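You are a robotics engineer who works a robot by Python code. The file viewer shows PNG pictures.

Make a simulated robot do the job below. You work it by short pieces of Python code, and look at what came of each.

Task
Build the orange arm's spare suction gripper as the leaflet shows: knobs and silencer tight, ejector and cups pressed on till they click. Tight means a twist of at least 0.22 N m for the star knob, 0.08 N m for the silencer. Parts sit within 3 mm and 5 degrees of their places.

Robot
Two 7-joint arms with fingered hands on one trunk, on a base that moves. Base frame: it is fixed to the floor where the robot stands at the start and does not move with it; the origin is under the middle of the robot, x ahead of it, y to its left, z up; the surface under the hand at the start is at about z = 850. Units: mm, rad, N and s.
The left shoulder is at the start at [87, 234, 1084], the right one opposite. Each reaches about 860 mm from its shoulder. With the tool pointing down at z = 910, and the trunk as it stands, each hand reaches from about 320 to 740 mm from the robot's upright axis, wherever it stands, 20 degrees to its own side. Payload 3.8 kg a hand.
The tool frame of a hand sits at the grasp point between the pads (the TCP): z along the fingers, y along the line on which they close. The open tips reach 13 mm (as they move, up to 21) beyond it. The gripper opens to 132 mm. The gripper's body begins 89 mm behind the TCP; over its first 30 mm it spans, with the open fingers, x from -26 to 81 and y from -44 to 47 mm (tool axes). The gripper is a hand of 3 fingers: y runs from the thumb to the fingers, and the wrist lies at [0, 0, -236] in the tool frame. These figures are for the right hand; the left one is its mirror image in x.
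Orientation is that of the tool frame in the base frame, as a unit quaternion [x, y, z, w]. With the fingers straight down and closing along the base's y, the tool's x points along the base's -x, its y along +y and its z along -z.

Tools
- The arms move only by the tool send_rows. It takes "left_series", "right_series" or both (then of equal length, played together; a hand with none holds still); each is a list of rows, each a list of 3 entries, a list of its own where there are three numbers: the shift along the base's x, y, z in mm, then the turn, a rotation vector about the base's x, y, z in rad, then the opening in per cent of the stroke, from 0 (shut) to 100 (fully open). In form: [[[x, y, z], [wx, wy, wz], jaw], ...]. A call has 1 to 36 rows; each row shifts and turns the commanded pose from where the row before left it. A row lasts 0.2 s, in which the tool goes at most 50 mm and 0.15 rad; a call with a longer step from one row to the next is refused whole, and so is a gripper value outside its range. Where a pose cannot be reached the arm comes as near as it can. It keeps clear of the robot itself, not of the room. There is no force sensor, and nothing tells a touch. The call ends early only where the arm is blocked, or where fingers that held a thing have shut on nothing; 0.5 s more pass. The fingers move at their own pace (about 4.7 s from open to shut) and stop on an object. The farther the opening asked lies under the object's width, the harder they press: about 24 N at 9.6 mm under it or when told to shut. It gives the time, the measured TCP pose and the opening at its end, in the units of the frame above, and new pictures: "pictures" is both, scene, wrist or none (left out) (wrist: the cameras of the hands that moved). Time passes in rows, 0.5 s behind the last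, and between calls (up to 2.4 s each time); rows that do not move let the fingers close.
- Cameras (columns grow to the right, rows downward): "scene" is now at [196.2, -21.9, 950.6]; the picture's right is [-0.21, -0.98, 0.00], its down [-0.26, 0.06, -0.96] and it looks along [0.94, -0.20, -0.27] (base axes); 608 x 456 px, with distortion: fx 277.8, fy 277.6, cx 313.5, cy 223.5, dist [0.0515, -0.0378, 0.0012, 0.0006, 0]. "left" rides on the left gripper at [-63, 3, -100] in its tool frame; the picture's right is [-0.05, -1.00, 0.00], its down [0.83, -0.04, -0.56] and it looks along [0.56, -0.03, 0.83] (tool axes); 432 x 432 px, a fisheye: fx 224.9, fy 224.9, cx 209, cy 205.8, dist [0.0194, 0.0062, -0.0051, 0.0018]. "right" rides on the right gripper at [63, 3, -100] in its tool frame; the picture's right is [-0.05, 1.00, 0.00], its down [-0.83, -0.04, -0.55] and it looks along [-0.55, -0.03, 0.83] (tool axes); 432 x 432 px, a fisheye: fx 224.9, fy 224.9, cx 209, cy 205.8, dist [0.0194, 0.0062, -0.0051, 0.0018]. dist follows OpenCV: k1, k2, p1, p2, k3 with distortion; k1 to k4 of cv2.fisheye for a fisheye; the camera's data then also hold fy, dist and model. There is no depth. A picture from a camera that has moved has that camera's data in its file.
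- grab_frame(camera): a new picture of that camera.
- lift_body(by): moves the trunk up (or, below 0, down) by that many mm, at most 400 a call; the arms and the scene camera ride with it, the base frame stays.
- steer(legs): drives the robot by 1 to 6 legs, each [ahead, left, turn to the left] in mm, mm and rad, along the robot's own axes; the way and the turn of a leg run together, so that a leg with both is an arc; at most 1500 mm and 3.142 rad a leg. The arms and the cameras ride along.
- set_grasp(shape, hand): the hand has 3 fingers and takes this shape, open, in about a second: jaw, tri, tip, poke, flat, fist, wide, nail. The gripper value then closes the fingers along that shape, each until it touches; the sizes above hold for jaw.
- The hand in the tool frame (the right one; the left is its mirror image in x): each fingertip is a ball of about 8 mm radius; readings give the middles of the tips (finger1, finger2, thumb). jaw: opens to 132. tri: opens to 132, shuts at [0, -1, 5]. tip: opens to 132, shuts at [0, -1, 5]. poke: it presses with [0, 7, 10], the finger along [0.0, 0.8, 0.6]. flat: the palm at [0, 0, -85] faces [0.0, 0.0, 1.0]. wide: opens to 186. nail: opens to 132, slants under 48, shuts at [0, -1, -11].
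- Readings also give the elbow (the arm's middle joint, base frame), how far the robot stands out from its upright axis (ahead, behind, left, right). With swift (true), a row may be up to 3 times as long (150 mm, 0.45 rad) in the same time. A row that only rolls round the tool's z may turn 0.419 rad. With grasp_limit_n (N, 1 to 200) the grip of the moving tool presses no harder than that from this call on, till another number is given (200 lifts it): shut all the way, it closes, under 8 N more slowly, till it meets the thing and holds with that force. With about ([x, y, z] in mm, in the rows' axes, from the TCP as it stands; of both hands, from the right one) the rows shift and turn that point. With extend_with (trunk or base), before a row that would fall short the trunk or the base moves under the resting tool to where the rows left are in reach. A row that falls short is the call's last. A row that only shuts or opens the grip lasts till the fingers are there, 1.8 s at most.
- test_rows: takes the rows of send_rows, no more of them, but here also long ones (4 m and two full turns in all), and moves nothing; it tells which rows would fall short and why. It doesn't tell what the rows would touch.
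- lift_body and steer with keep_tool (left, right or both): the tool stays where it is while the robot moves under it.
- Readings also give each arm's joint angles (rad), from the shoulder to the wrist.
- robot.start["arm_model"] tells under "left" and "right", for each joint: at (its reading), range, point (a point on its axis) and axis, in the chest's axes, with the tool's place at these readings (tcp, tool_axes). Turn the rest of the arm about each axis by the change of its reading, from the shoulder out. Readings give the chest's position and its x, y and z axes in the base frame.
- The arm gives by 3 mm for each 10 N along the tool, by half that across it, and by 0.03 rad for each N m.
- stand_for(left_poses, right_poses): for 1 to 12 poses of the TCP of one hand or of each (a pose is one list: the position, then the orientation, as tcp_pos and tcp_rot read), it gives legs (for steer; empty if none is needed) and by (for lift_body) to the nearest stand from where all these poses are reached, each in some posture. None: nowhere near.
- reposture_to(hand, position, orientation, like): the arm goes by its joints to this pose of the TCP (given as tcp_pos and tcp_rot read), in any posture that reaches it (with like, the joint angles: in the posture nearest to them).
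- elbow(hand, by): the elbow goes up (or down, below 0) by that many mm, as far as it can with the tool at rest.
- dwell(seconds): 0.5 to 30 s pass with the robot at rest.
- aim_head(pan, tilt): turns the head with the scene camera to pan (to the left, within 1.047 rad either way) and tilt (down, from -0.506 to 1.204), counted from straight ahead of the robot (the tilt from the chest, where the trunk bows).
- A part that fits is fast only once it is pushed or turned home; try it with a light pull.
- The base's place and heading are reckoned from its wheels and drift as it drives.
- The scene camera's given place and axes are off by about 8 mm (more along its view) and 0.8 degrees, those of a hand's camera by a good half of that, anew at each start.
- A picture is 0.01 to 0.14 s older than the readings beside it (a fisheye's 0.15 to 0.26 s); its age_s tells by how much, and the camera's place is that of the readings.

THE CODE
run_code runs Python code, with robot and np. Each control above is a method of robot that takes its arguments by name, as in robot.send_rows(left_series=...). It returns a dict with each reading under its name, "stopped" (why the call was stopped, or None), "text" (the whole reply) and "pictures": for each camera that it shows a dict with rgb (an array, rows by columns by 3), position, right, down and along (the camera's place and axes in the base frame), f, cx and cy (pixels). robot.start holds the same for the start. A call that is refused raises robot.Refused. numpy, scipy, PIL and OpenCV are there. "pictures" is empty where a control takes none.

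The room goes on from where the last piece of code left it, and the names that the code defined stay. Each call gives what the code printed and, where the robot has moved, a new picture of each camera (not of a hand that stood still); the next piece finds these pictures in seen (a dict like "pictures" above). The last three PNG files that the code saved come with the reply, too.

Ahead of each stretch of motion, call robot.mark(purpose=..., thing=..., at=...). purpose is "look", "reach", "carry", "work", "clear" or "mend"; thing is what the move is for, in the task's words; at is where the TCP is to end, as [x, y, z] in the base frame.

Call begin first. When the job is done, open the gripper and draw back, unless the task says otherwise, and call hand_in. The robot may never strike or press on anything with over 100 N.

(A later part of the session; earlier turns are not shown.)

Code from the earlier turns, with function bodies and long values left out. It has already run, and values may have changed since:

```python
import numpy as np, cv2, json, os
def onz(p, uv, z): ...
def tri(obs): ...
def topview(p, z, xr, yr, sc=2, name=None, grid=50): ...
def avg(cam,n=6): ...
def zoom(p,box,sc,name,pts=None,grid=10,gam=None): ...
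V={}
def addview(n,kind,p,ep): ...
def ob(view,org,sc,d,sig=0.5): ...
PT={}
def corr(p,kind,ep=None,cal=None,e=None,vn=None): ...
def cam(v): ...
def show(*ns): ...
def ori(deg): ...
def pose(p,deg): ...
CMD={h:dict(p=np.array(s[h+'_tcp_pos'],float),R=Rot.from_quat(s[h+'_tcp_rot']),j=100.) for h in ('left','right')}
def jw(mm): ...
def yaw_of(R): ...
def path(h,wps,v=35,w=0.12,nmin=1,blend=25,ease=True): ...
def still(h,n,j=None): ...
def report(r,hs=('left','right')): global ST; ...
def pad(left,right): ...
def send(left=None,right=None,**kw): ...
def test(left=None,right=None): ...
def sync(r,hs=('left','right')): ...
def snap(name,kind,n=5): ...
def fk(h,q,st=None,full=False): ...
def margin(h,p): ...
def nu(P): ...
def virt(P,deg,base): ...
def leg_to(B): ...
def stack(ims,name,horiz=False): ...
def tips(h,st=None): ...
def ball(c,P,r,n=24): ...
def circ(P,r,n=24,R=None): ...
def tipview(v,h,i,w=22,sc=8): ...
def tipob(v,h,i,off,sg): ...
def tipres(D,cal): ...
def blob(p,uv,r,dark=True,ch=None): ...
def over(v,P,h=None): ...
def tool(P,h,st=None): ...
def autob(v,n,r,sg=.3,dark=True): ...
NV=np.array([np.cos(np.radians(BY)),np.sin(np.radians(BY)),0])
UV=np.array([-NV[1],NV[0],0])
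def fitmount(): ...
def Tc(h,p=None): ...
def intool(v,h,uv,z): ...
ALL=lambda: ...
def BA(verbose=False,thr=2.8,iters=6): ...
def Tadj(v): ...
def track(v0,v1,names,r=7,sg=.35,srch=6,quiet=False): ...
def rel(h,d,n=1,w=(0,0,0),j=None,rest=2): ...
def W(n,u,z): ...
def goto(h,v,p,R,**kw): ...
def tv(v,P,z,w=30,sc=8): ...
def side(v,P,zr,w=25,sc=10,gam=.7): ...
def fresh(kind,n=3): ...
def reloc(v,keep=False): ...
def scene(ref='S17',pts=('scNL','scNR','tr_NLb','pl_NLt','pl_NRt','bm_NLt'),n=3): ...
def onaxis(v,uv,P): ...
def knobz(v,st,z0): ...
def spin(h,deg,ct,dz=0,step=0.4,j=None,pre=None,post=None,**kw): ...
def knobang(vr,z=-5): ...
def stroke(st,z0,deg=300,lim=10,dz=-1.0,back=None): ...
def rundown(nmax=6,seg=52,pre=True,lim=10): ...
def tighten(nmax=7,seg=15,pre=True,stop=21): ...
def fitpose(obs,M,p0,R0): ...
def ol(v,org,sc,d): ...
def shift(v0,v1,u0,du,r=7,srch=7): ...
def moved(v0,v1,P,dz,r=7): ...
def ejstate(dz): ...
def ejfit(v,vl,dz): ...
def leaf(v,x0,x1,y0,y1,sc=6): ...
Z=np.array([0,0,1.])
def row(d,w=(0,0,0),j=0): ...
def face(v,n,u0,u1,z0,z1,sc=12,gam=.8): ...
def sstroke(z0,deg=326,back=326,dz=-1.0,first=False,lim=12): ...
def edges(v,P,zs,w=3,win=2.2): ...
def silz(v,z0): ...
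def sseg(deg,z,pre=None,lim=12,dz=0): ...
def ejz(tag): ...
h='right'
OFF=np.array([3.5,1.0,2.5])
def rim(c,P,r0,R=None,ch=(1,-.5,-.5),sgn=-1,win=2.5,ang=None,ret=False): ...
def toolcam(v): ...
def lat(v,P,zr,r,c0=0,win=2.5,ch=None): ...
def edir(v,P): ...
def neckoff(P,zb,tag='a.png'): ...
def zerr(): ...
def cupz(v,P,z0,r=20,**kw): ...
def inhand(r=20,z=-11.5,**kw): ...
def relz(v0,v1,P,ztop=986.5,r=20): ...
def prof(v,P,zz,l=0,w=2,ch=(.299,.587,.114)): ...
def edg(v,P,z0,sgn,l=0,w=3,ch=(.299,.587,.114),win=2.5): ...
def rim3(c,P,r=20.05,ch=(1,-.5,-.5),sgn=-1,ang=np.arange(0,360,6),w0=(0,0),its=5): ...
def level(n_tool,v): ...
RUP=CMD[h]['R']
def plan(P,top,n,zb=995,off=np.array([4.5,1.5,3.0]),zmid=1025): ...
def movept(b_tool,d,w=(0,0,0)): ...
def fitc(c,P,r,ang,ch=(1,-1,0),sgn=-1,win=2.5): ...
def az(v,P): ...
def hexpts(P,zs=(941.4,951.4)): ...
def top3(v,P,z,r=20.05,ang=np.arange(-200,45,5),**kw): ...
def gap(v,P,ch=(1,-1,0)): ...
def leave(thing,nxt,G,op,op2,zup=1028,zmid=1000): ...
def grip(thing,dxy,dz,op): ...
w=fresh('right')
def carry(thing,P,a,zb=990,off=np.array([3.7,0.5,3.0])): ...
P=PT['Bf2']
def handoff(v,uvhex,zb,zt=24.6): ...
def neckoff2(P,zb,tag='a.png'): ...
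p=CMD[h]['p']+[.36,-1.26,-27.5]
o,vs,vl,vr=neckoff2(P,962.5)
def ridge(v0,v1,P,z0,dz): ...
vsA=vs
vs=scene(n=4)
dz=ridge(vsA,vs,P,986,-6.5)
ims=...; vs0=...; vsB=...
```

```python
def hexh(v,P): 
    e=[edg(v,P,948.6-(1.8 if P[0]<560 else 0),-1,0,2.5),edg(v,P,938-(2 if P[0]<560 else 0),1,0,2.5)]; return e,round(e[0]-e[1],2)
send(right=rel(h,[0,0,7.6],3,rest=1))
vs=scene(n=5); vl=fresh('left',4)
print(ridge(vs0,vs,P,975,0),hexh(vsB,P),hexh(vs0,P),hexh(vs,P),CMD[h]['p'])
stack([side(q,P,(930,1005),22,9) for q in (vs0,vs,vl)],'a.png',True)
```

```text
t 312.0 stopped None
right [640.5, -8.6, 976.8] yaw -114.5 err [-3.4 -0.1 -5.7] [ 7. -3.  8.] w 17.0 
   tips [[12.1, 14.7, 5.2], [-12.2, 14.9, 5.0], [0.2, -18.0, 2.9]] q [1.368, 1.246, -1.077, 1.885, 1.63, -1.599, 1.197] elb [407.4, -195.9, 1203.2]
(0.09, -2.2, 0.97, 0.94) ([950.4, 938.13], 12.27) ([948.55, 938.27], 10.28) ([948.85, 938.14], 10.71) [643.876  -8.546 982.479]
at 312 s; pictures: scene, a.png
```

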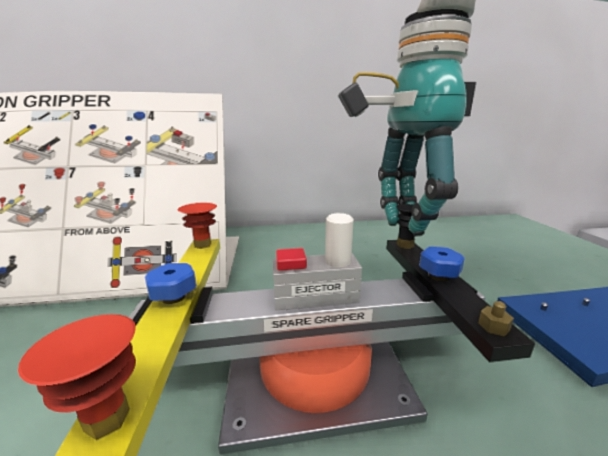

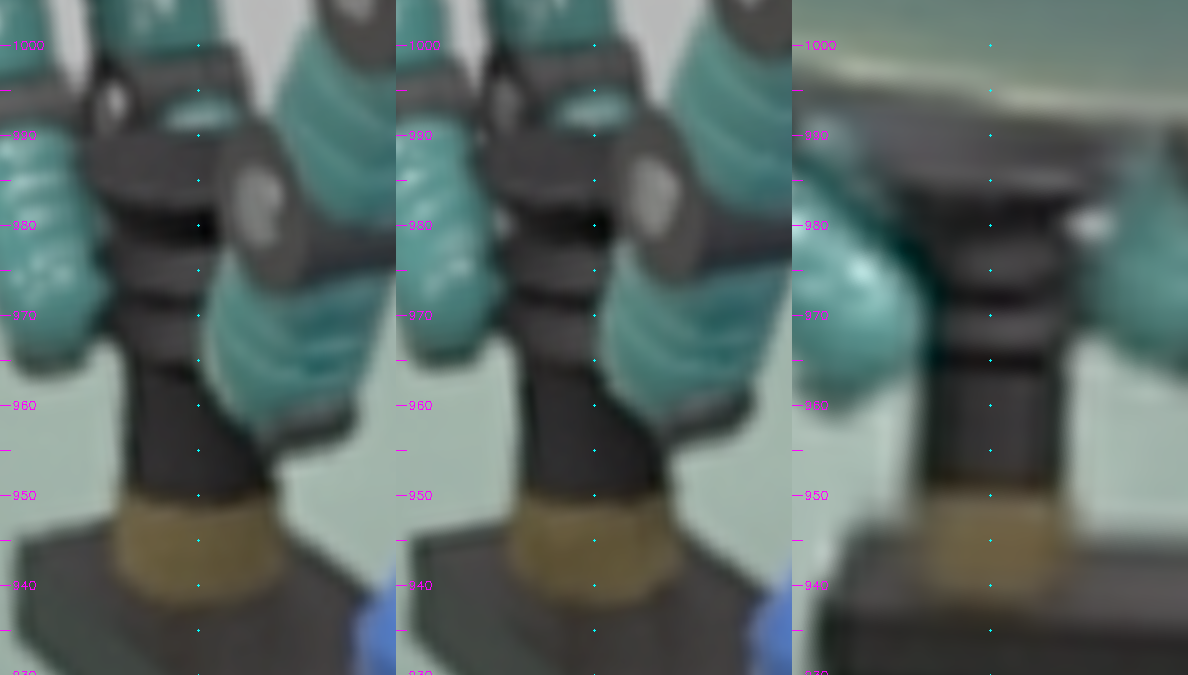

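```python
G4=np.array([514.1,-196.3,894.3])-120*UV
p0=CMD[h]['p'].copy()
t=test(right=path(h,[(p0*[1,1,0]+1030*Z,None,None),(G4*[1,1,0]+985*Z,RUP,None),(G4,None,None)],v=42,blend=20))
assert 'every row is in reach' in t['text']
leave('first black cup','second black cup',G4,42,42,1030,985)
snap('R47','right'); vs=scene(n=5)
print(hexh(vs,P))
tc=toolcam('R47'); print(rim(tc,[0,2,27.5],14.8,ch=(-.5,0,1),sgn=1,ang=np.r_[np.arange(50,130,6),np.arange(230,311,6)],win=4),rim(tc,[0,2,27.5],14.8,ch=(0,.3,.7),sgn=1,ang=np.arange(70,291,10),win=4))
stack([side(vs,P,(925,1005),30,8),zoom(V['R47'][1],(130,110,310,270),4,None,grid=20,gam=.6)],'a.png',True)
```

```text
TEST every row is in reach
right fingertips at the last pose, as now bent (base frame): [[480.0, -300.0, 886.0], [470.0, -322.0, 886.0], [445.0, -298.0, 888.0]]
t 313.3 stopped None
right [640.8, -6.4, 976.0] yaw -114.5 err [-3.1  2.1 -4.5] [ 7. -3.  8.] w 43.2 
   tips [[11.7, 28.5, 5.2], [-12.2, 28.7, 5.1], [0.6, -30.3, 4.0]] q [1.367, 1.246, -1.077, 1.887, 1.63, -1.597, 1.199] elb [407.4, -195.9, 1203.2]
[[644.0, -9.0, 1001.0], [637.0, -20.0, 1028.0], [616.0, -54.0, 1023.0], [595.0, -89.0, 1018.0], [574.0, -124.0, 1012.0], [553.0, -159.0, 1007.0], [532.0, -194.0, 1002.0], [510.0, -229.0, 997.0], [489.0, -264.0, 991.0], [469.0, -298.0, 984.0], [464.0, -305.0, 951.0], [464.0, -305.0, 930.0]]
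t 316.3 stopped None
right [461.3, -307.0, 927.2] yaw -114.5 err [-2.9 -1.5 -3.1] [6. 2. 9.] w 42.6 
   tips [[11.7, 28.5, 5.2], [-12.2, 28.7, 5.1], [0.6, -30.3, 4.0]] q [0.871, 1.967, -1.176, 1.724, 1.906, -1.112, 0.225] elb [200.2, -223.8, 1288.9]
([948.67, 938.22], 10.45)
(array([ 1.297,  2.508, 27.5  ]), np.float64(14.95), 0.04) (array([ 1.35 ,  2.534, 27.5  ]), np.float64(15.01), 0.05)
at 316 s; pictures: scene, right, a.png
```

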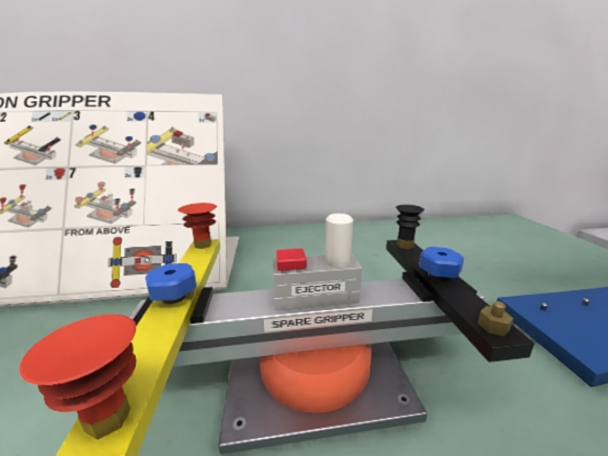

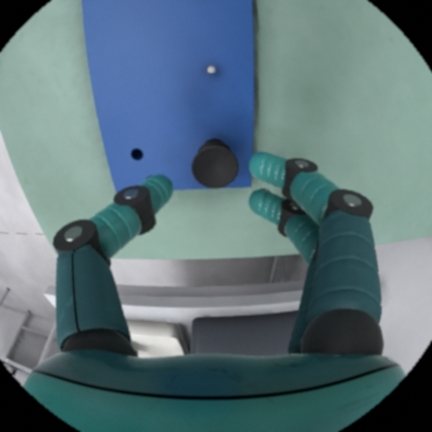

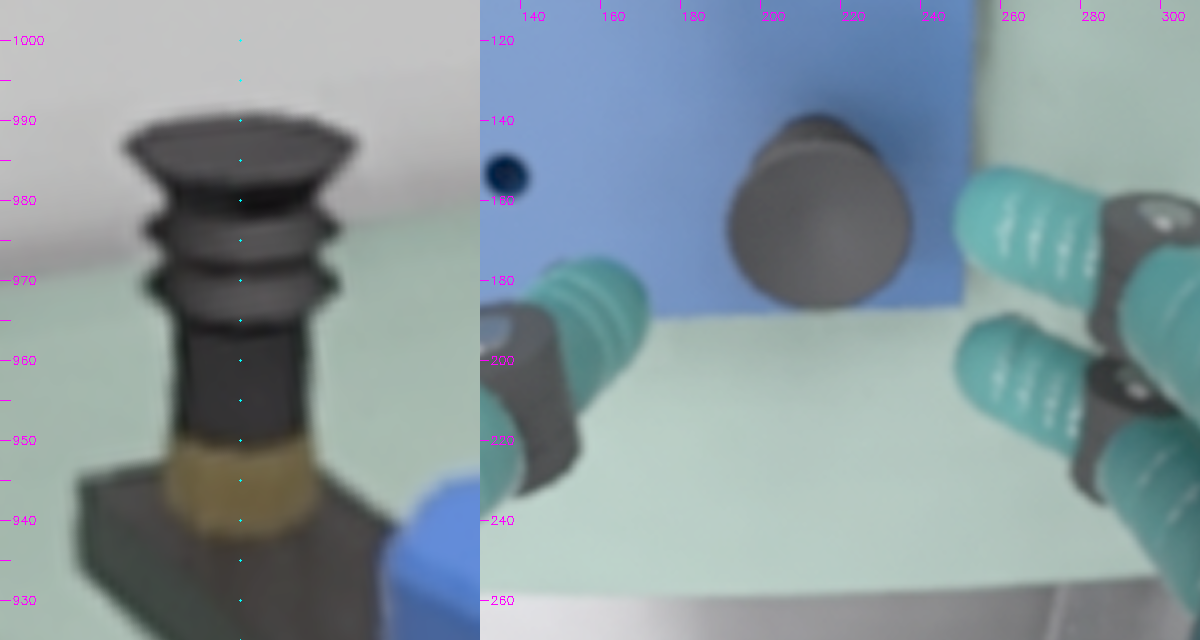

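```python
grip('second black cup',(1.2,-.2),35.7,42)
w=fresh('right')
a=rim3(toolcam(w),[0,1,-10.5],r=14.9,ang=np.arange(50,311,6),ch=(-.7,.5,.5),sgn=1); print(a[:3])
b=fitc(toolcam(w),[1,1,24.6],8.7,np.arange(-40,41,4),ch=(.3,.6,.1),sgn=1,win=2); print(b)
zoom(V[w][1],(150,140,280,260),6,'a.png',grid=20,gam=.6,pts=a[3]);
```

```text
t 319.1 stopped None
right [461.2, -301.2, 891.3] yaw -114.5 err [-3.4  3.1 -3.3] [ 3. -0.  9.] w 19.6 
   tips [[11.5, 15.3, 5.2], [-12.2, 17.8, 4.6], [0.5, -16.0, 2.9]] q [0.829, 1.918, -1.206, 1.724, 1.868, -1.031, 0.251] elb [207.7, -228.9, 1273.0]
(array([ -2.19,   2.02, -10.98]), array([0.041, 0.031, 0.999]), 0.039)
[-1.231  3.078 24.6  ]
at 319 s; pictures: scene, right, a.png
```

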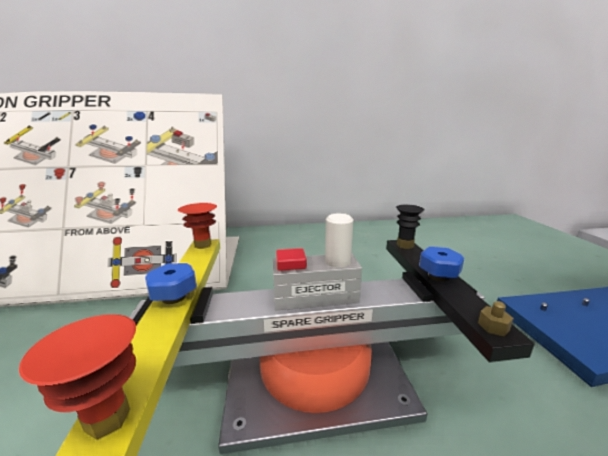

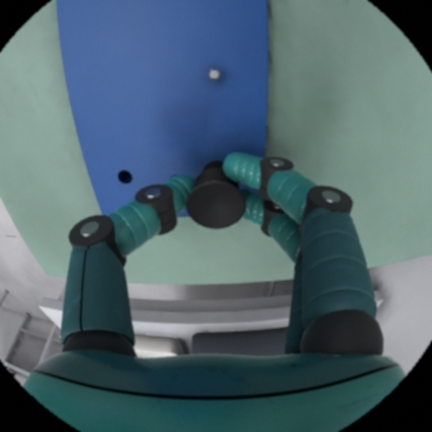

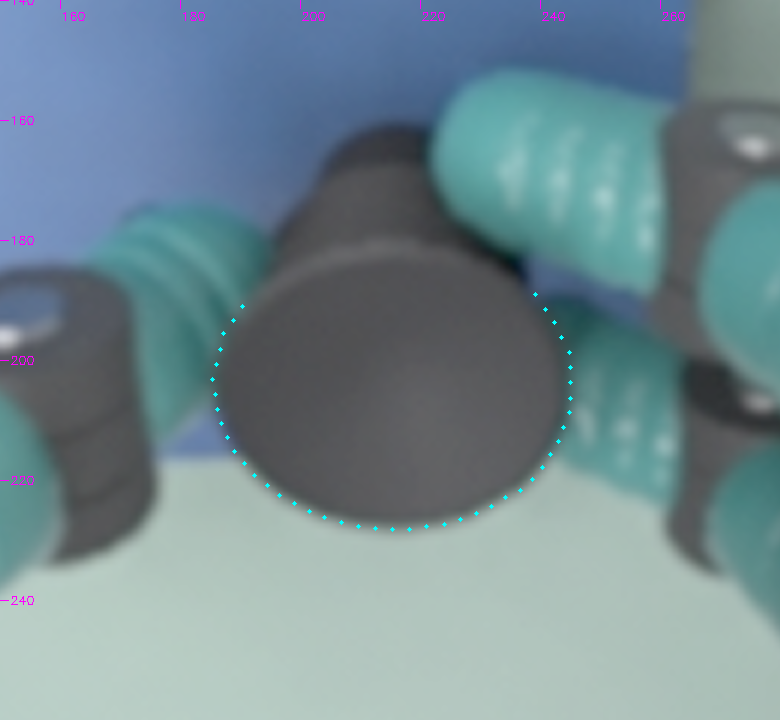

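```python
P=PT['Bn2']
nn=np.array([.039,.039,1]); nn/=np.linalg.norm(nn)
carry('second black cup',P,(b-35*nn,nn),zb=991)
snap('R48','right'); vs=scene(n=4); vl=fresh('left',4)
a=rim3(toolcam('R48'),a[0],r=14.9,ang=np.arange(50,311,6),ch=(-.7,.5,.5),sgn=1); print(a[:3])
zoom(V['R48'][1],(150,120,280,250),7,'a.png',pts=np.vstack([over('R48',np.vstack([[P],hexpts(P)])),a[3]]),grid=20,gam=.6)
stack([side(vs,P,(930,1035),30,8),side(vl,P,(930,1035),30,8)],'b.png',True)
print(vs,edir(vs,P),'neck',lat(vs,P,(991.5,994),8.6,0,win=3.5),lat(vs,P,(998,1000),8.6,0,win=3.5),'pin',lat(vs,P,(956,959),3.3,win=1.5),'hex',lat(vs,P,(948,950.5),9))
```

```text
[[465.0, -304.0, 899.0], [465.0, -304.0, 909.0], [465.0, -304.0, 926.0], [465.0, -299.0, 954.0], [469.0, -275.0, 972.0], [475.0, -240.0, 983.0], [480.0, -206.0, 993.0], [485.0, -172.0, 1002.0], [491.0, -138.0, 1012.0], [496.0, -104.0, 1018.0], [502.0, -70.0, 1020.0], [507.0, -35.0, 1020.0], [513.0, 1.0, 1019.0], [518.0, 36.0, 1019.0], [521.0, 53.0, 1019.0]]
TEST every row is in reach
right fingertips at the last pose, as now bent (base frame): [[536.0, 58.0, 1010.0], [529.0, 35.0, 1010.0], [503.0, 60.0, 1013.0]]
t 322.6 stopped None
right [517.6, 54.6, 1016.1] yaw -114.7 err [-3.4  1.5 -2.5] [ 5. -1.  6.] w 18.9 
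   tips [[11.5, 15.3, 5.2], [-12.2, 17.8, 4.6], [0.5, -16.0, 2.9]] q [1.414, 1.36, -0.969, 2.37, 1.801, -1.642, 1.606] elb [380.9, -207.9, 1231.0]
(array([ -2.27,   1.37, -10.61]), array([0.026, 0.063, 0.998]), 0.052)
S256 [-0.947 -0.322] neck (-0.49, 8.93) (-0.35, 8.88) pin (0.45, 3.58) hex (0.21, 9.15)
at 323 s; pictures: scene, right, a.png, b.png
```

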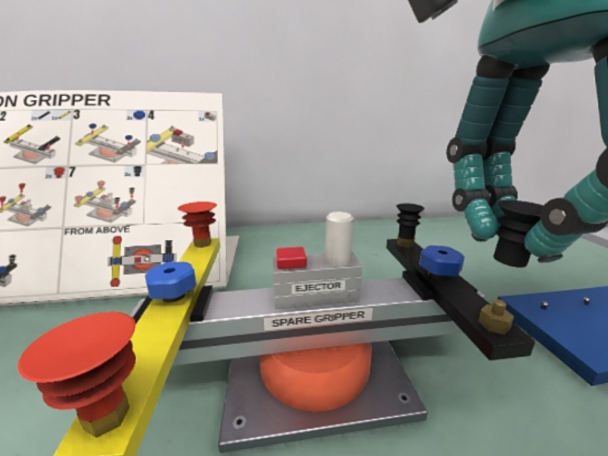

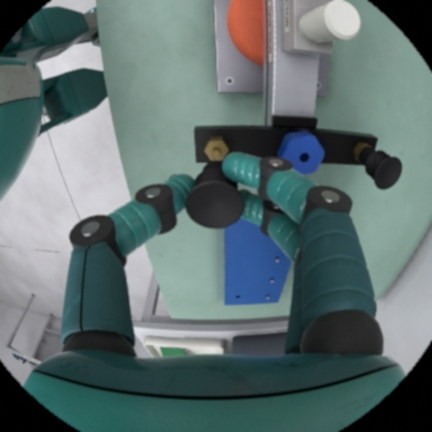

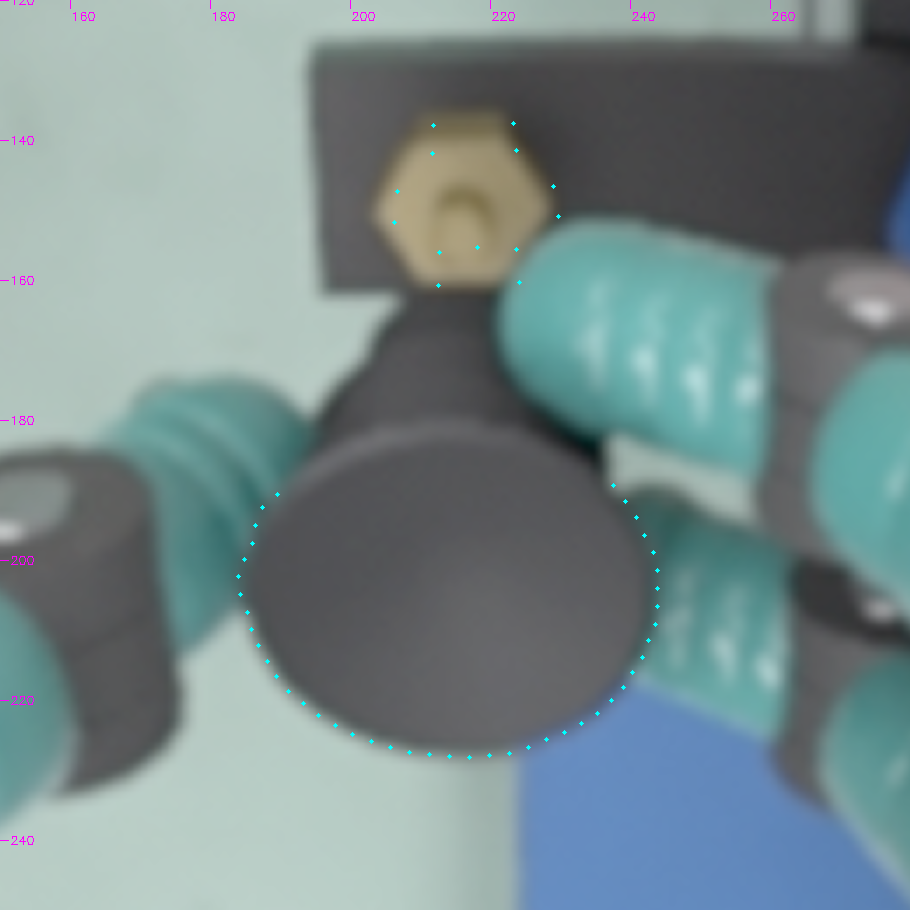

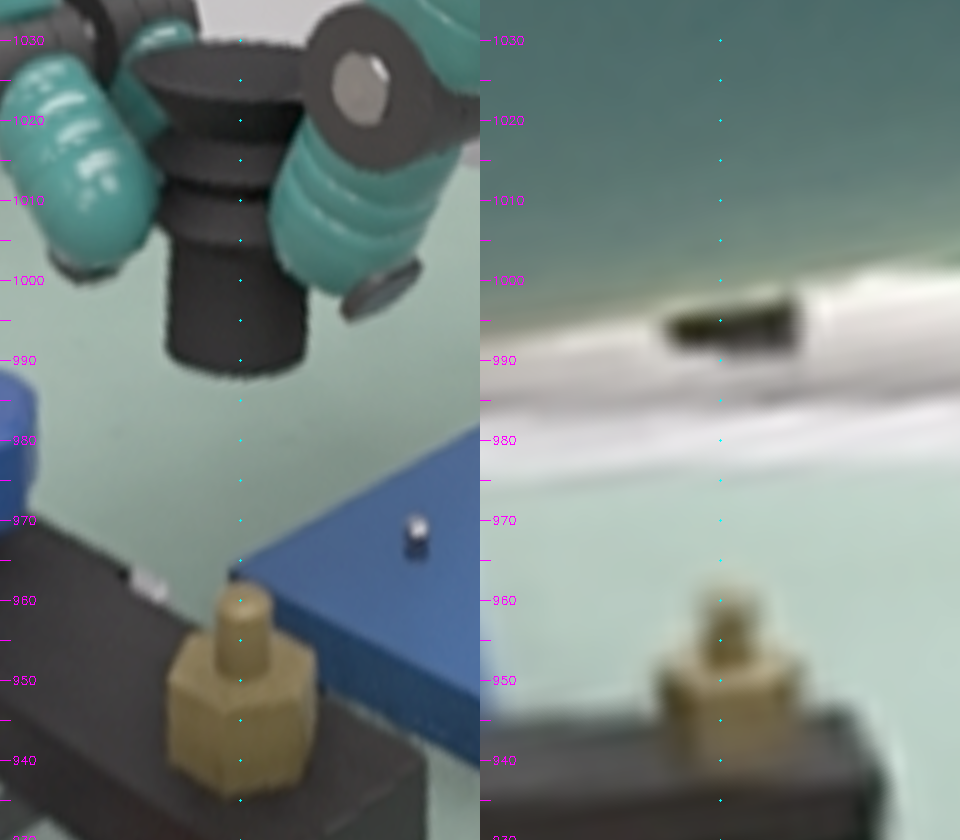

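```python
tc=toolcam('R48'); t,R=Tc('right',V['R48'][1])
b=fitc(tc,[-1.2,3.3,24.6],8.7,np.arange(-64,21,4),ch=(.3,.6,.1),sgn=1,win=2)
n_=onz(tc,(150+463/7,120+209/7),24.6+991.3-951.4); d=R.apply(n_-b)
print(b,n_,d,d@NV,d@UV,'axis',R.apply(a[1]),R.apply((b-a[0])/35.2))
print(rim3(cam(vs),P*[1,1,0]+1026*Z,r=14.9,ang=np.arange(-150,30,5),ch=(.3,.6,.1),sgn=1)[:3])
print(vl,edir(vl,P),lat(vl,P,(992.5,994),8.6,1.5),lat(vl,P,(947,950),9.2,1))
```

```text
[-1.097  3.126 24.6  ] [-0.112  4.136 64.5  ] [  0.356   0.108 -39.923] 0.2787904279282179 0.24642512758577886 axis [ 0.044 -0.012 -0.999] [ 0.035  0.    -1.001]
Traceback (most recent call last):
  File "code124", line 5, in <module>
    print(rim3(cam(vs),P*[1,1,0]+1026*Z,r=14.9,ang=np.arange(-150,30,5),ch=(.3,.6,.1),sgn=1)[:3])
          ~~~~^^^^^^^^^^^^^^^^^^^^^^^^^^^^^^^^^^^^^^^^^^^^^^^^^^^^^^^^^^^^^^^^^^^^^^^^^^^^^^
  File "code107", line 14, in rim3
    s=least_squares(f,y,loss='cauchy',f_scale=.1,x_scale=[1,1,1,.05,.05]); y=s.x
ValueError: Residuals are not finite in the initial point.
at 323 s; pictures: none, as the robot has not moved
```

```python
p,R=movept(b,np.array([-.32,-1.06,-28.5]),(0,.034,0))
send(right=path(h,[(p,R,None)],v=14)+still(h,1))
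o,vs,vl,vr=neckoff2(P,962.8); print(o)
```

```text
t 323.6 stopped None
right [519.2, 53.3, 986.1] yaw -114.6 err [-2.3  1.2 -4.1] [-0. -1.  7.] w 18.9 
   tips [[11.5, 15.3, 5.2], [-12.2, 17.8, 4.6], [0.5, -16.0, 2.9]] q [1.36, 1.328, -1.014, 2.354, 1.735, -1.623, 1.595] elb [386.8, -207.9, 1213.7]
S258 neck (-0.24, 8.9) hex (0.19, 9.22) pin (0.68, 3.74)
L259 neck (0.8, 8.47) hex (1.42, 9.29) pin (1.35, 3.35)
[-0.552  0.287]
at 324 s; pictures: scene, right, a.png
```

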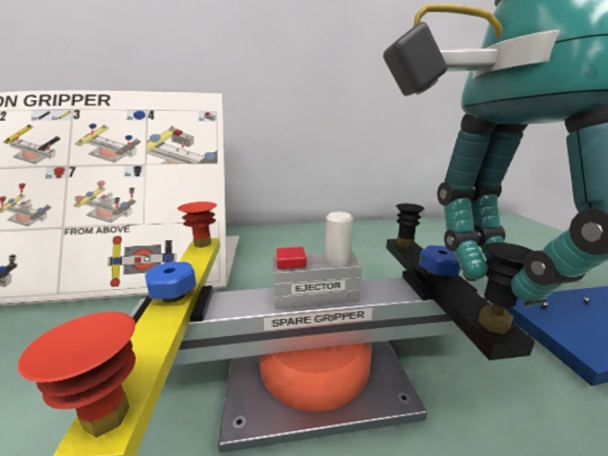

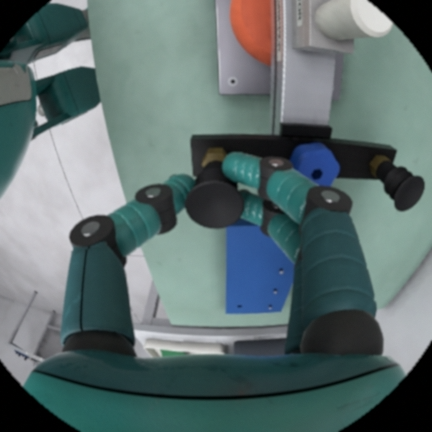

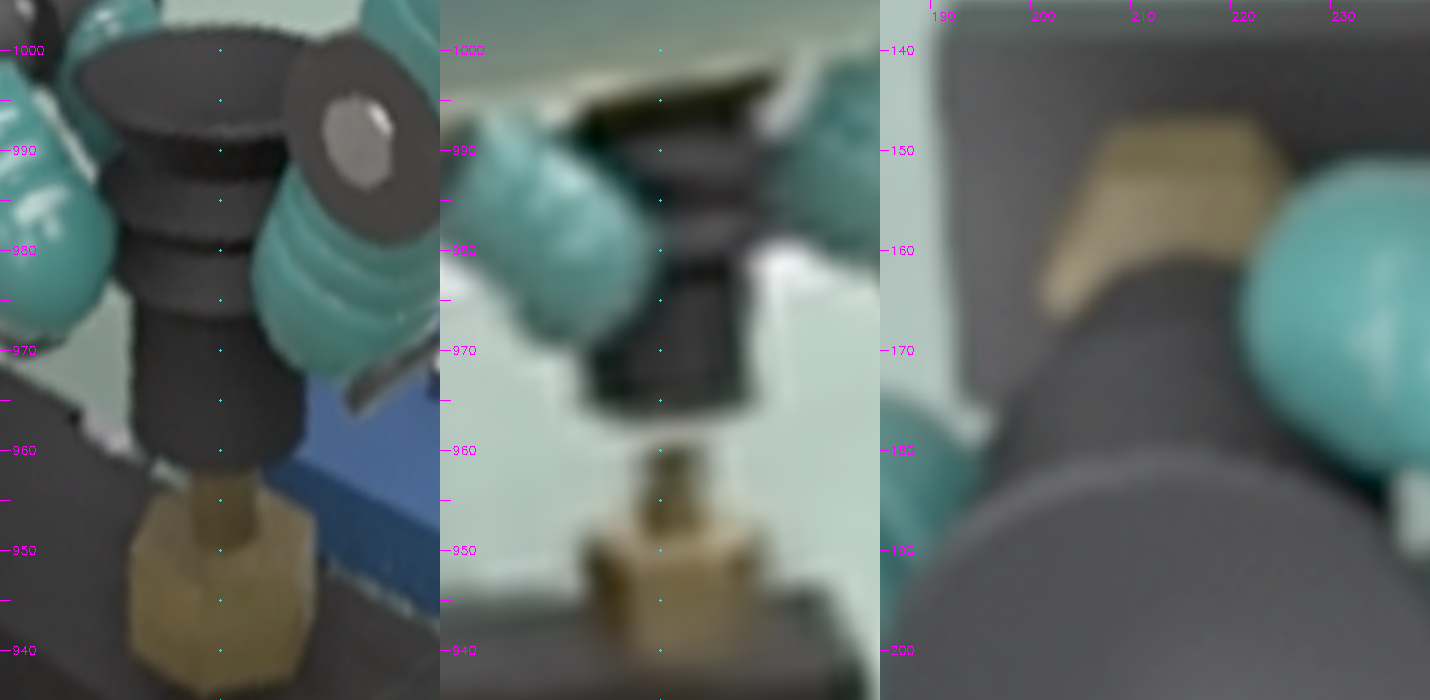

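```python
robot.mark(purpose='work',thing='second black cup',at=[518.6,53.5,975.5])
vsA=vs
def lipz(v,z): return edg(v,P,z,1,-2,2.5,win=3)-edg(v,P,936,1,0,2.5)
l0=lipz(vsA,991.3)
send(right=[row([-.6,.2,-.5]),row([0,0,-2]),row([0,0,-2]),row([0,0,-2.3])])
vs=scene(n=4); dz=lipz(vs,984.7)-l0; print(l0,dz,zerr()); ims=[side(vs,P,(930,1005),22,9)]
if dz<-5 and zerr()<-1.5:
    vsB=vs
    send(right=rel(h,[0,0,-(11.2+dz)-5],4,rest=1))
    vs0=scene(n=4); vl0=fresh('left',4); print(lipz(vs0,980.3)-l0,hexh(vs0,P),CMD[h]['p']); ims+=[side(q,P,(930,1005),22,9) for q in (vs0,vl0)]
stack(ims,'a.png',True)
```

```text
t 324.7 stopped None
right [517.5, 52.7, 978.9] yaw -114.6 err [-3.4  0.4 -4.5] [-2. -2.  7.] w 19.0 
   tips [[11.5, 15.3, 5.2], [-12.2, 17.8, 4.6], [0.5, -16.0, 2.9]] q [1.344, 1.325, -1.025, 2.358, 1.712, -1.614, 1.597] elb [385.3, -206.2, 1209.9]
55.25 -7.8700000000000045 -4.454304148614938
t 325.8 stopped None
right [518.1, 52.1, 975.4] yaw -114.5 err [-2.8 -0.2  0.4] [-1. -6.  8.] w 19.0 
   tips [[12.2, 14.4, 5.1], [-12.2, 17.8, 4.6], [0.5, -16.0, 2.9]] q [1.333, 1.323, -1.028, 2.36, 1.698, -1.607, 1.595] elb [386.1, -207.4, 1209.2]
-11.509999999999991 ([946.37, 935.91], 10.46) [520.928  52.26  975.024]
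at 326 s; pictures: scene, right, a.png
```

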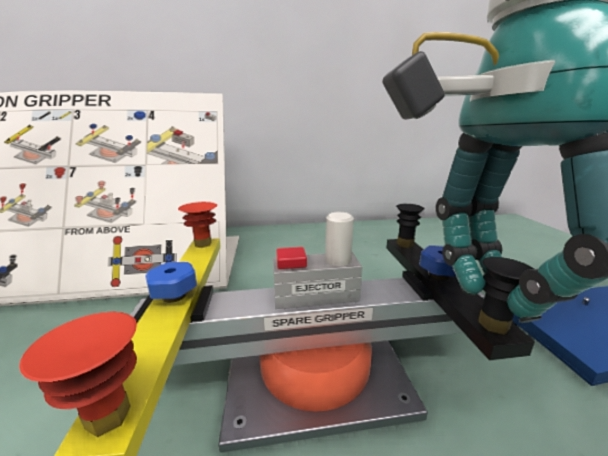

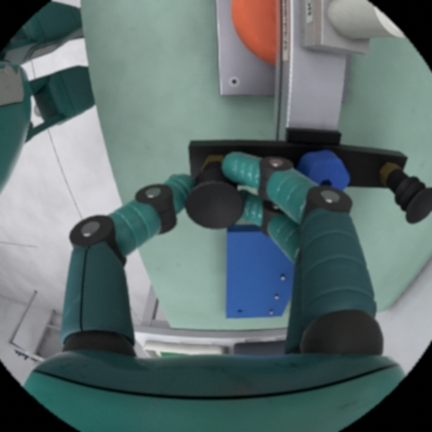

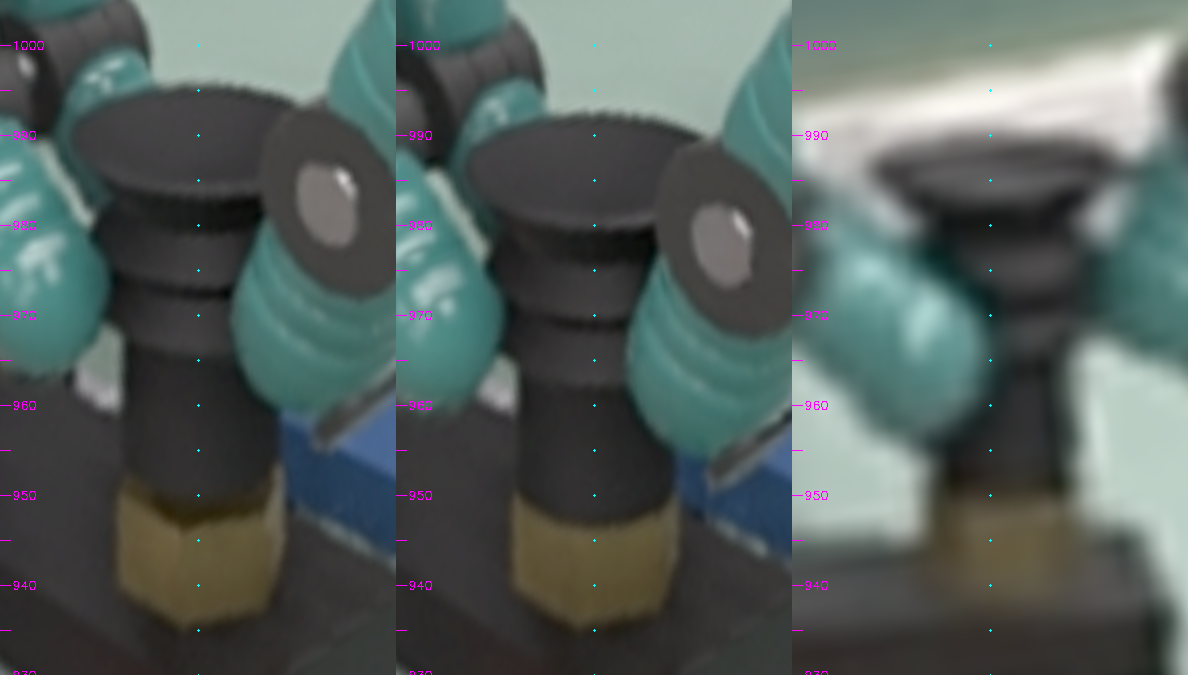

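```python
send(right=rel(h,[0,0,7.4],3,rest=1))
vs=scene(n=5)
print(lipz(vs,980.3)-l0,hexh(vs,P),CMD[h]['p'])
stack([side(q,P,(930,1005),22,9) for q in (vs0,vs)],'a.png',True)
```

```text
t 326.8 stopped None
right [516.8, 51.9, 976.8] yaw -114.6 err [-4.1 -0.4 -5.6] [-1.  1.  7.] w 18.9 
   tips [[12.2, 14.4, 5.1], [-12.2, 17.8, 4.6], [-0.3, -15.4, 3.3]] q [1.337, 1.323, -1.026, 2.356, 1.707, -1.611, 1.595] elb [387.2, -205.5, 1209.4]
-11.459999999999923 ([946.6, 936.04], 10.56) [520.928  52.26  982.424]
at 327 s; pictures: scene, a.png
```

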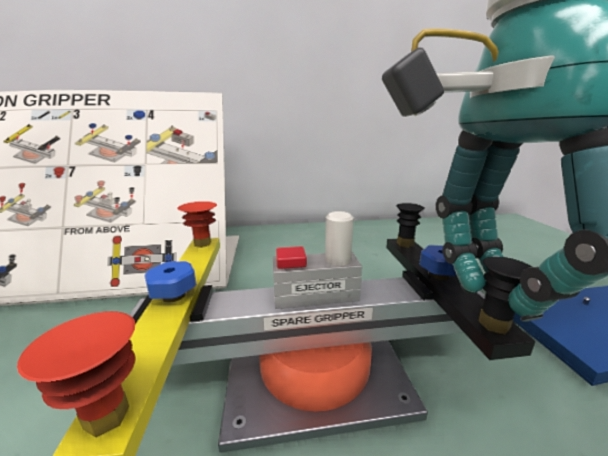

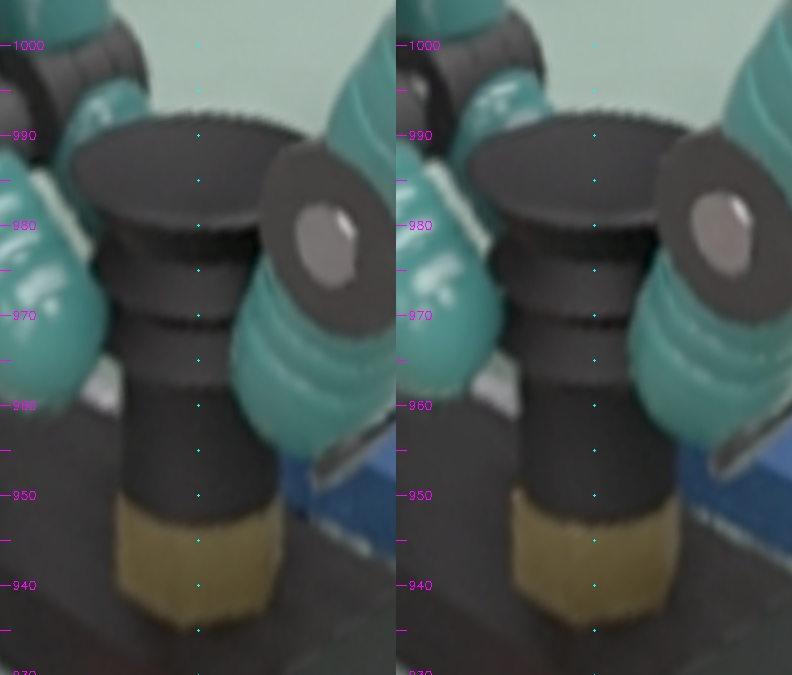

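```python
p0=CMD[h]['p'].copy(); E=p0*[1,1,0]-70*UV+1090*Z
robot.mark(purpose='clear',thing='second black cup',at=(E-OFF).tolist())
send(right=[row([0,0,-2],j=0),row([0,0,0],j=jw(44))])
r=path(h,[(p0*[1,1,0]+1035*Z,None,jw(70)),(E,RUP,None)],v=35,blend=22)
t=test(right=r); assert 'every row is in reach' in t['text']
send(right=r)
vs=ejz('final'); print('silencer',silz(vs,1003.3))
print('Bn',hexh(vs,PT['Bn2']),'Bf',hexh(vs,PT['Bf2']),'Yn',gap(vs,PT['Yn2']),'Yf',edg(vs,PT['Yf2'],948.5,1,3,2,ch=(1,-1,0))-edg(vs,PT['Yf2'],939,-1,0))
print('knobs',moved('S23',vs,PT['kL'],0,9),moved('S23',vs,PT['kR'],0,9))
zoom(V[vs][1],(0,80,608,456),2.4,'a.png',grid=0)
stack([side(vs,PT[k],(928,1010),24,6) for k in ('Yn2','Yf2','Bn2','Bf2')]+[face(vs,-13.5,-45,45,928,1010,6)],'b.png',True)
vl=fresh('left',5); zoom(V[vl][1],(90,20,432,380),3.2,'c.png',grid=0);
```

```text
t 328.1 stopped None
right [518.0, 53.6, 977.5] yaw -114.6 err [-2.9  1.3 -2.9] [-1. -3.  7.] w 44.2 
   tips [[11.9, 30.1, 4.6], [-11.0, 30.0, 4.6], [-0.5, -30.9, 3.6]] q [1.339, 1.323, -1.025, 2.358, 1.705, -1.611, 1.597] elb [387.3, -204.3, 1211.4]
TEST every row is in reach
right fingertips at the last pose, as now bent (base frame): [[521.0, -13.0, 1082.0], [511.0, -34.0, 1082.0], [460.0, 2.0, 1083.0]]
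t 330.0 stopped None
right [488.3, -10.2, 1087.7] yaw -114.5 err [-3.5  1.2 -2.3] [ 4. -5.  9.] w 68.9 
   tips [[12.9, 42.9, 5.0], [-12.2, 41.9, 4.1], [0.3, -43.4, 3.7]] q [1.417, 1.688, -0.799, 2.347, 2.025, -1.684, 1.335] elb [282.9, -226.5, 1277.8]
final (np.float64(-0.34), 0.09, 0.98) (np.float64(0.0), -0.0, 0.99) (np.float64(0.07), 0.51, 0.95)
silencer (1003.45, [1006.95, 998.05, 956.15])
Bn ([946.46, 936.1], 10.36) Bf ([948.87, 938.34], 10.53) Yn (951.62, -0.01) Yf 10.340000000000032
knobs (np.float64(0.03), -0.08, 0.99) (np.float64(0.02), 0.1, 0.98)
at 330 s; pictures: scene, right, a.png, b.png, c.png
```

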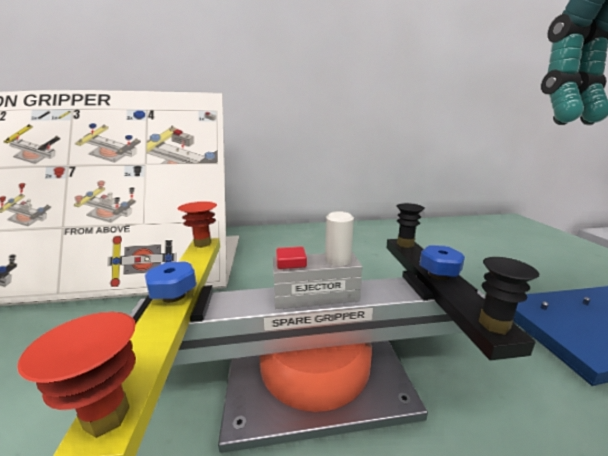

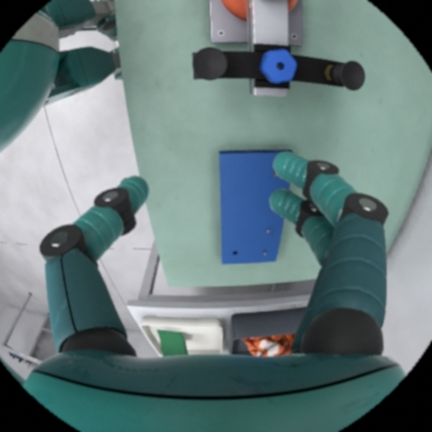

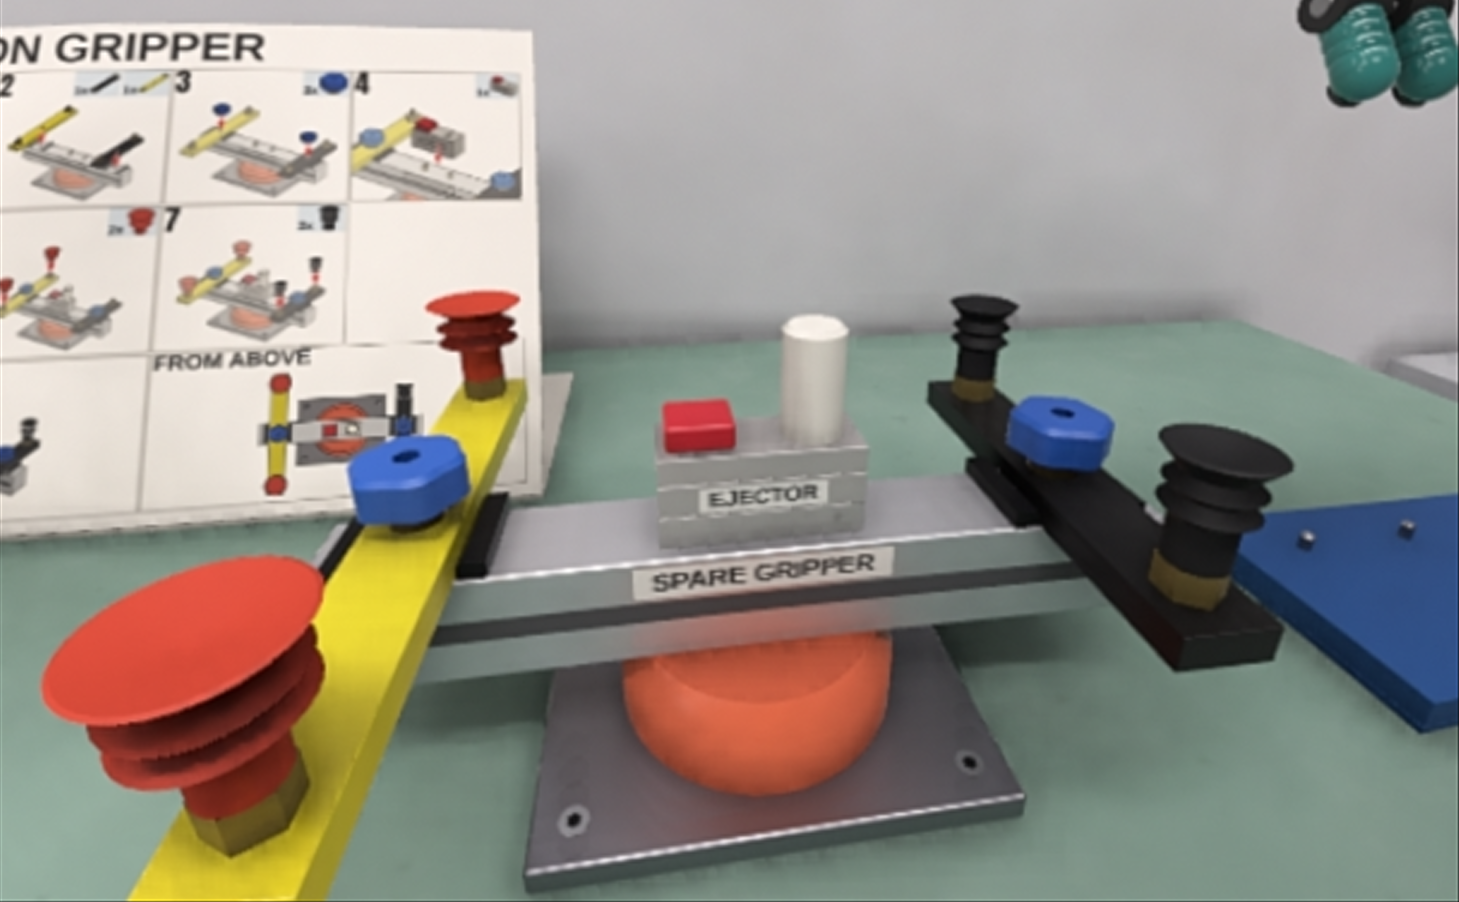

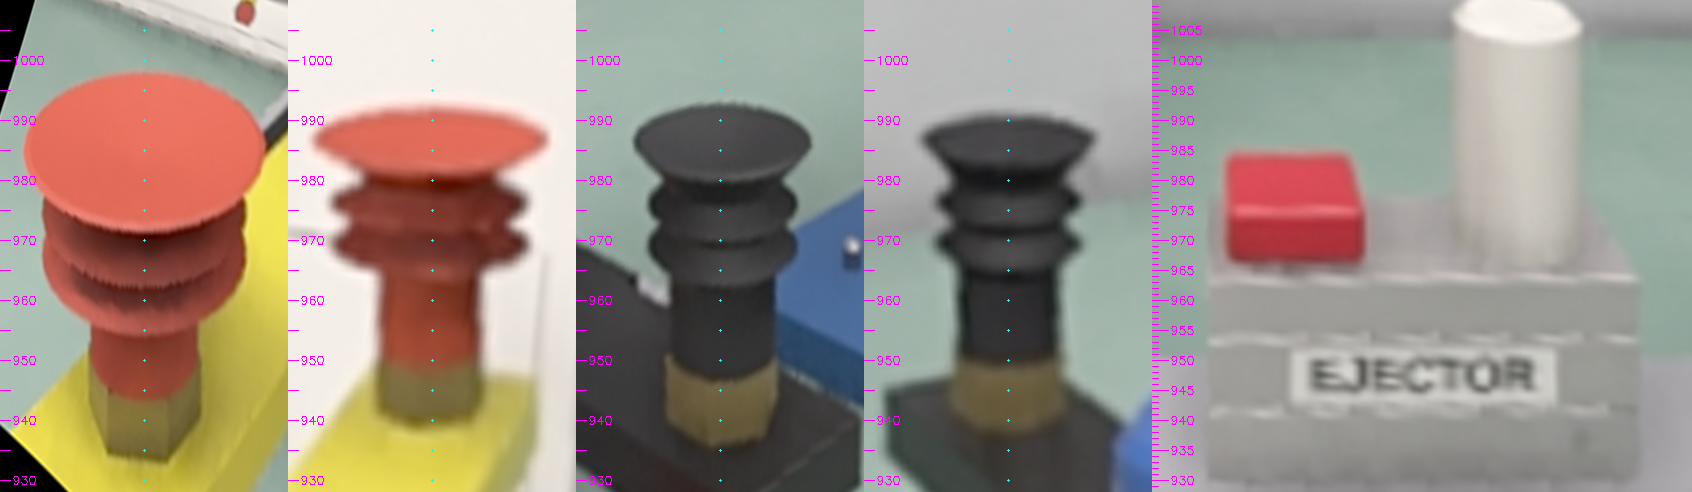

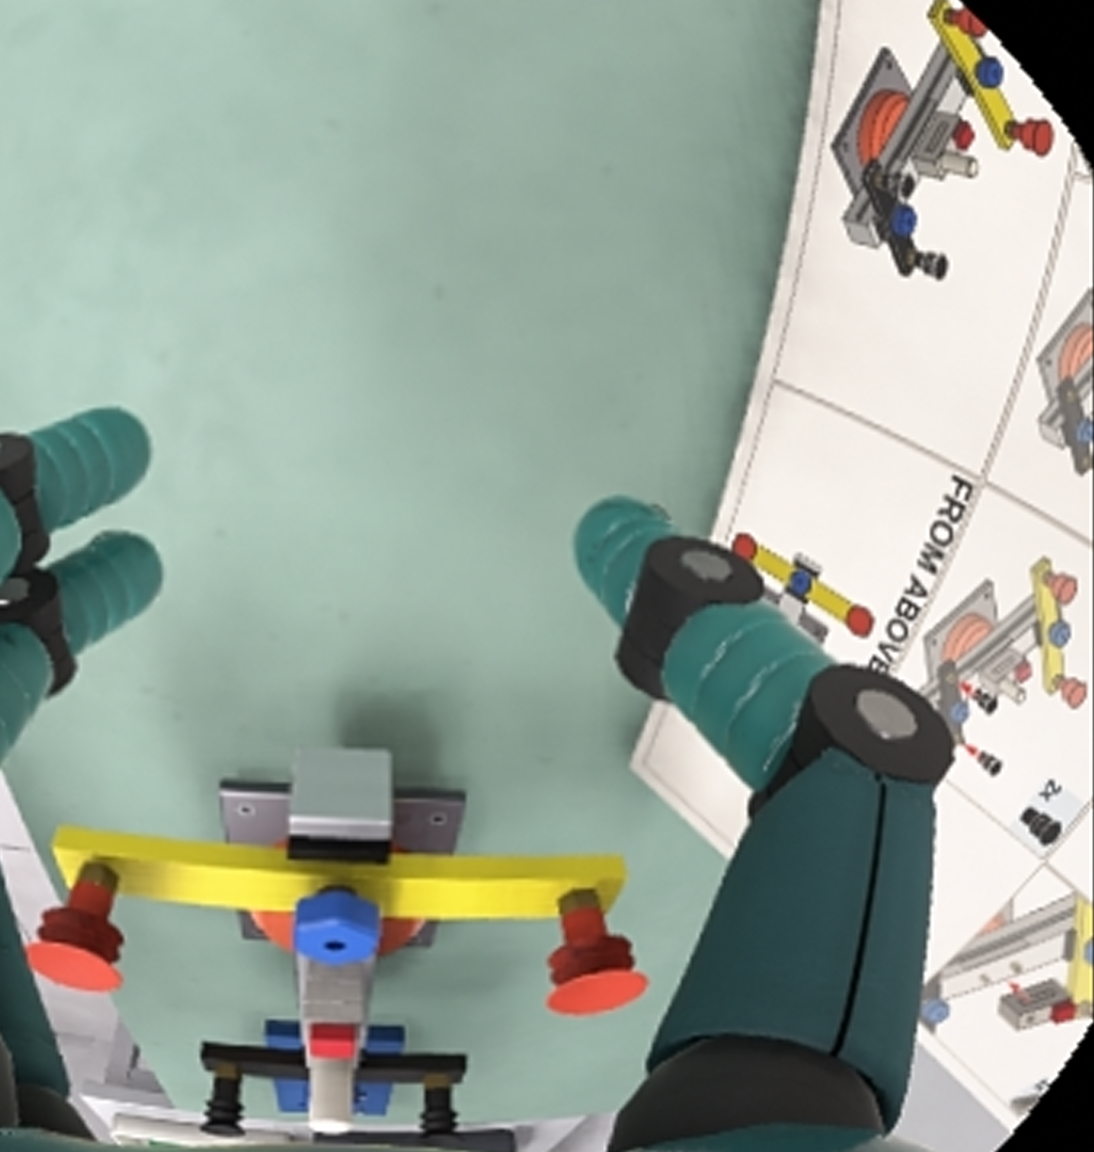

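Request:
hand_in()

```text
Handed in.
```

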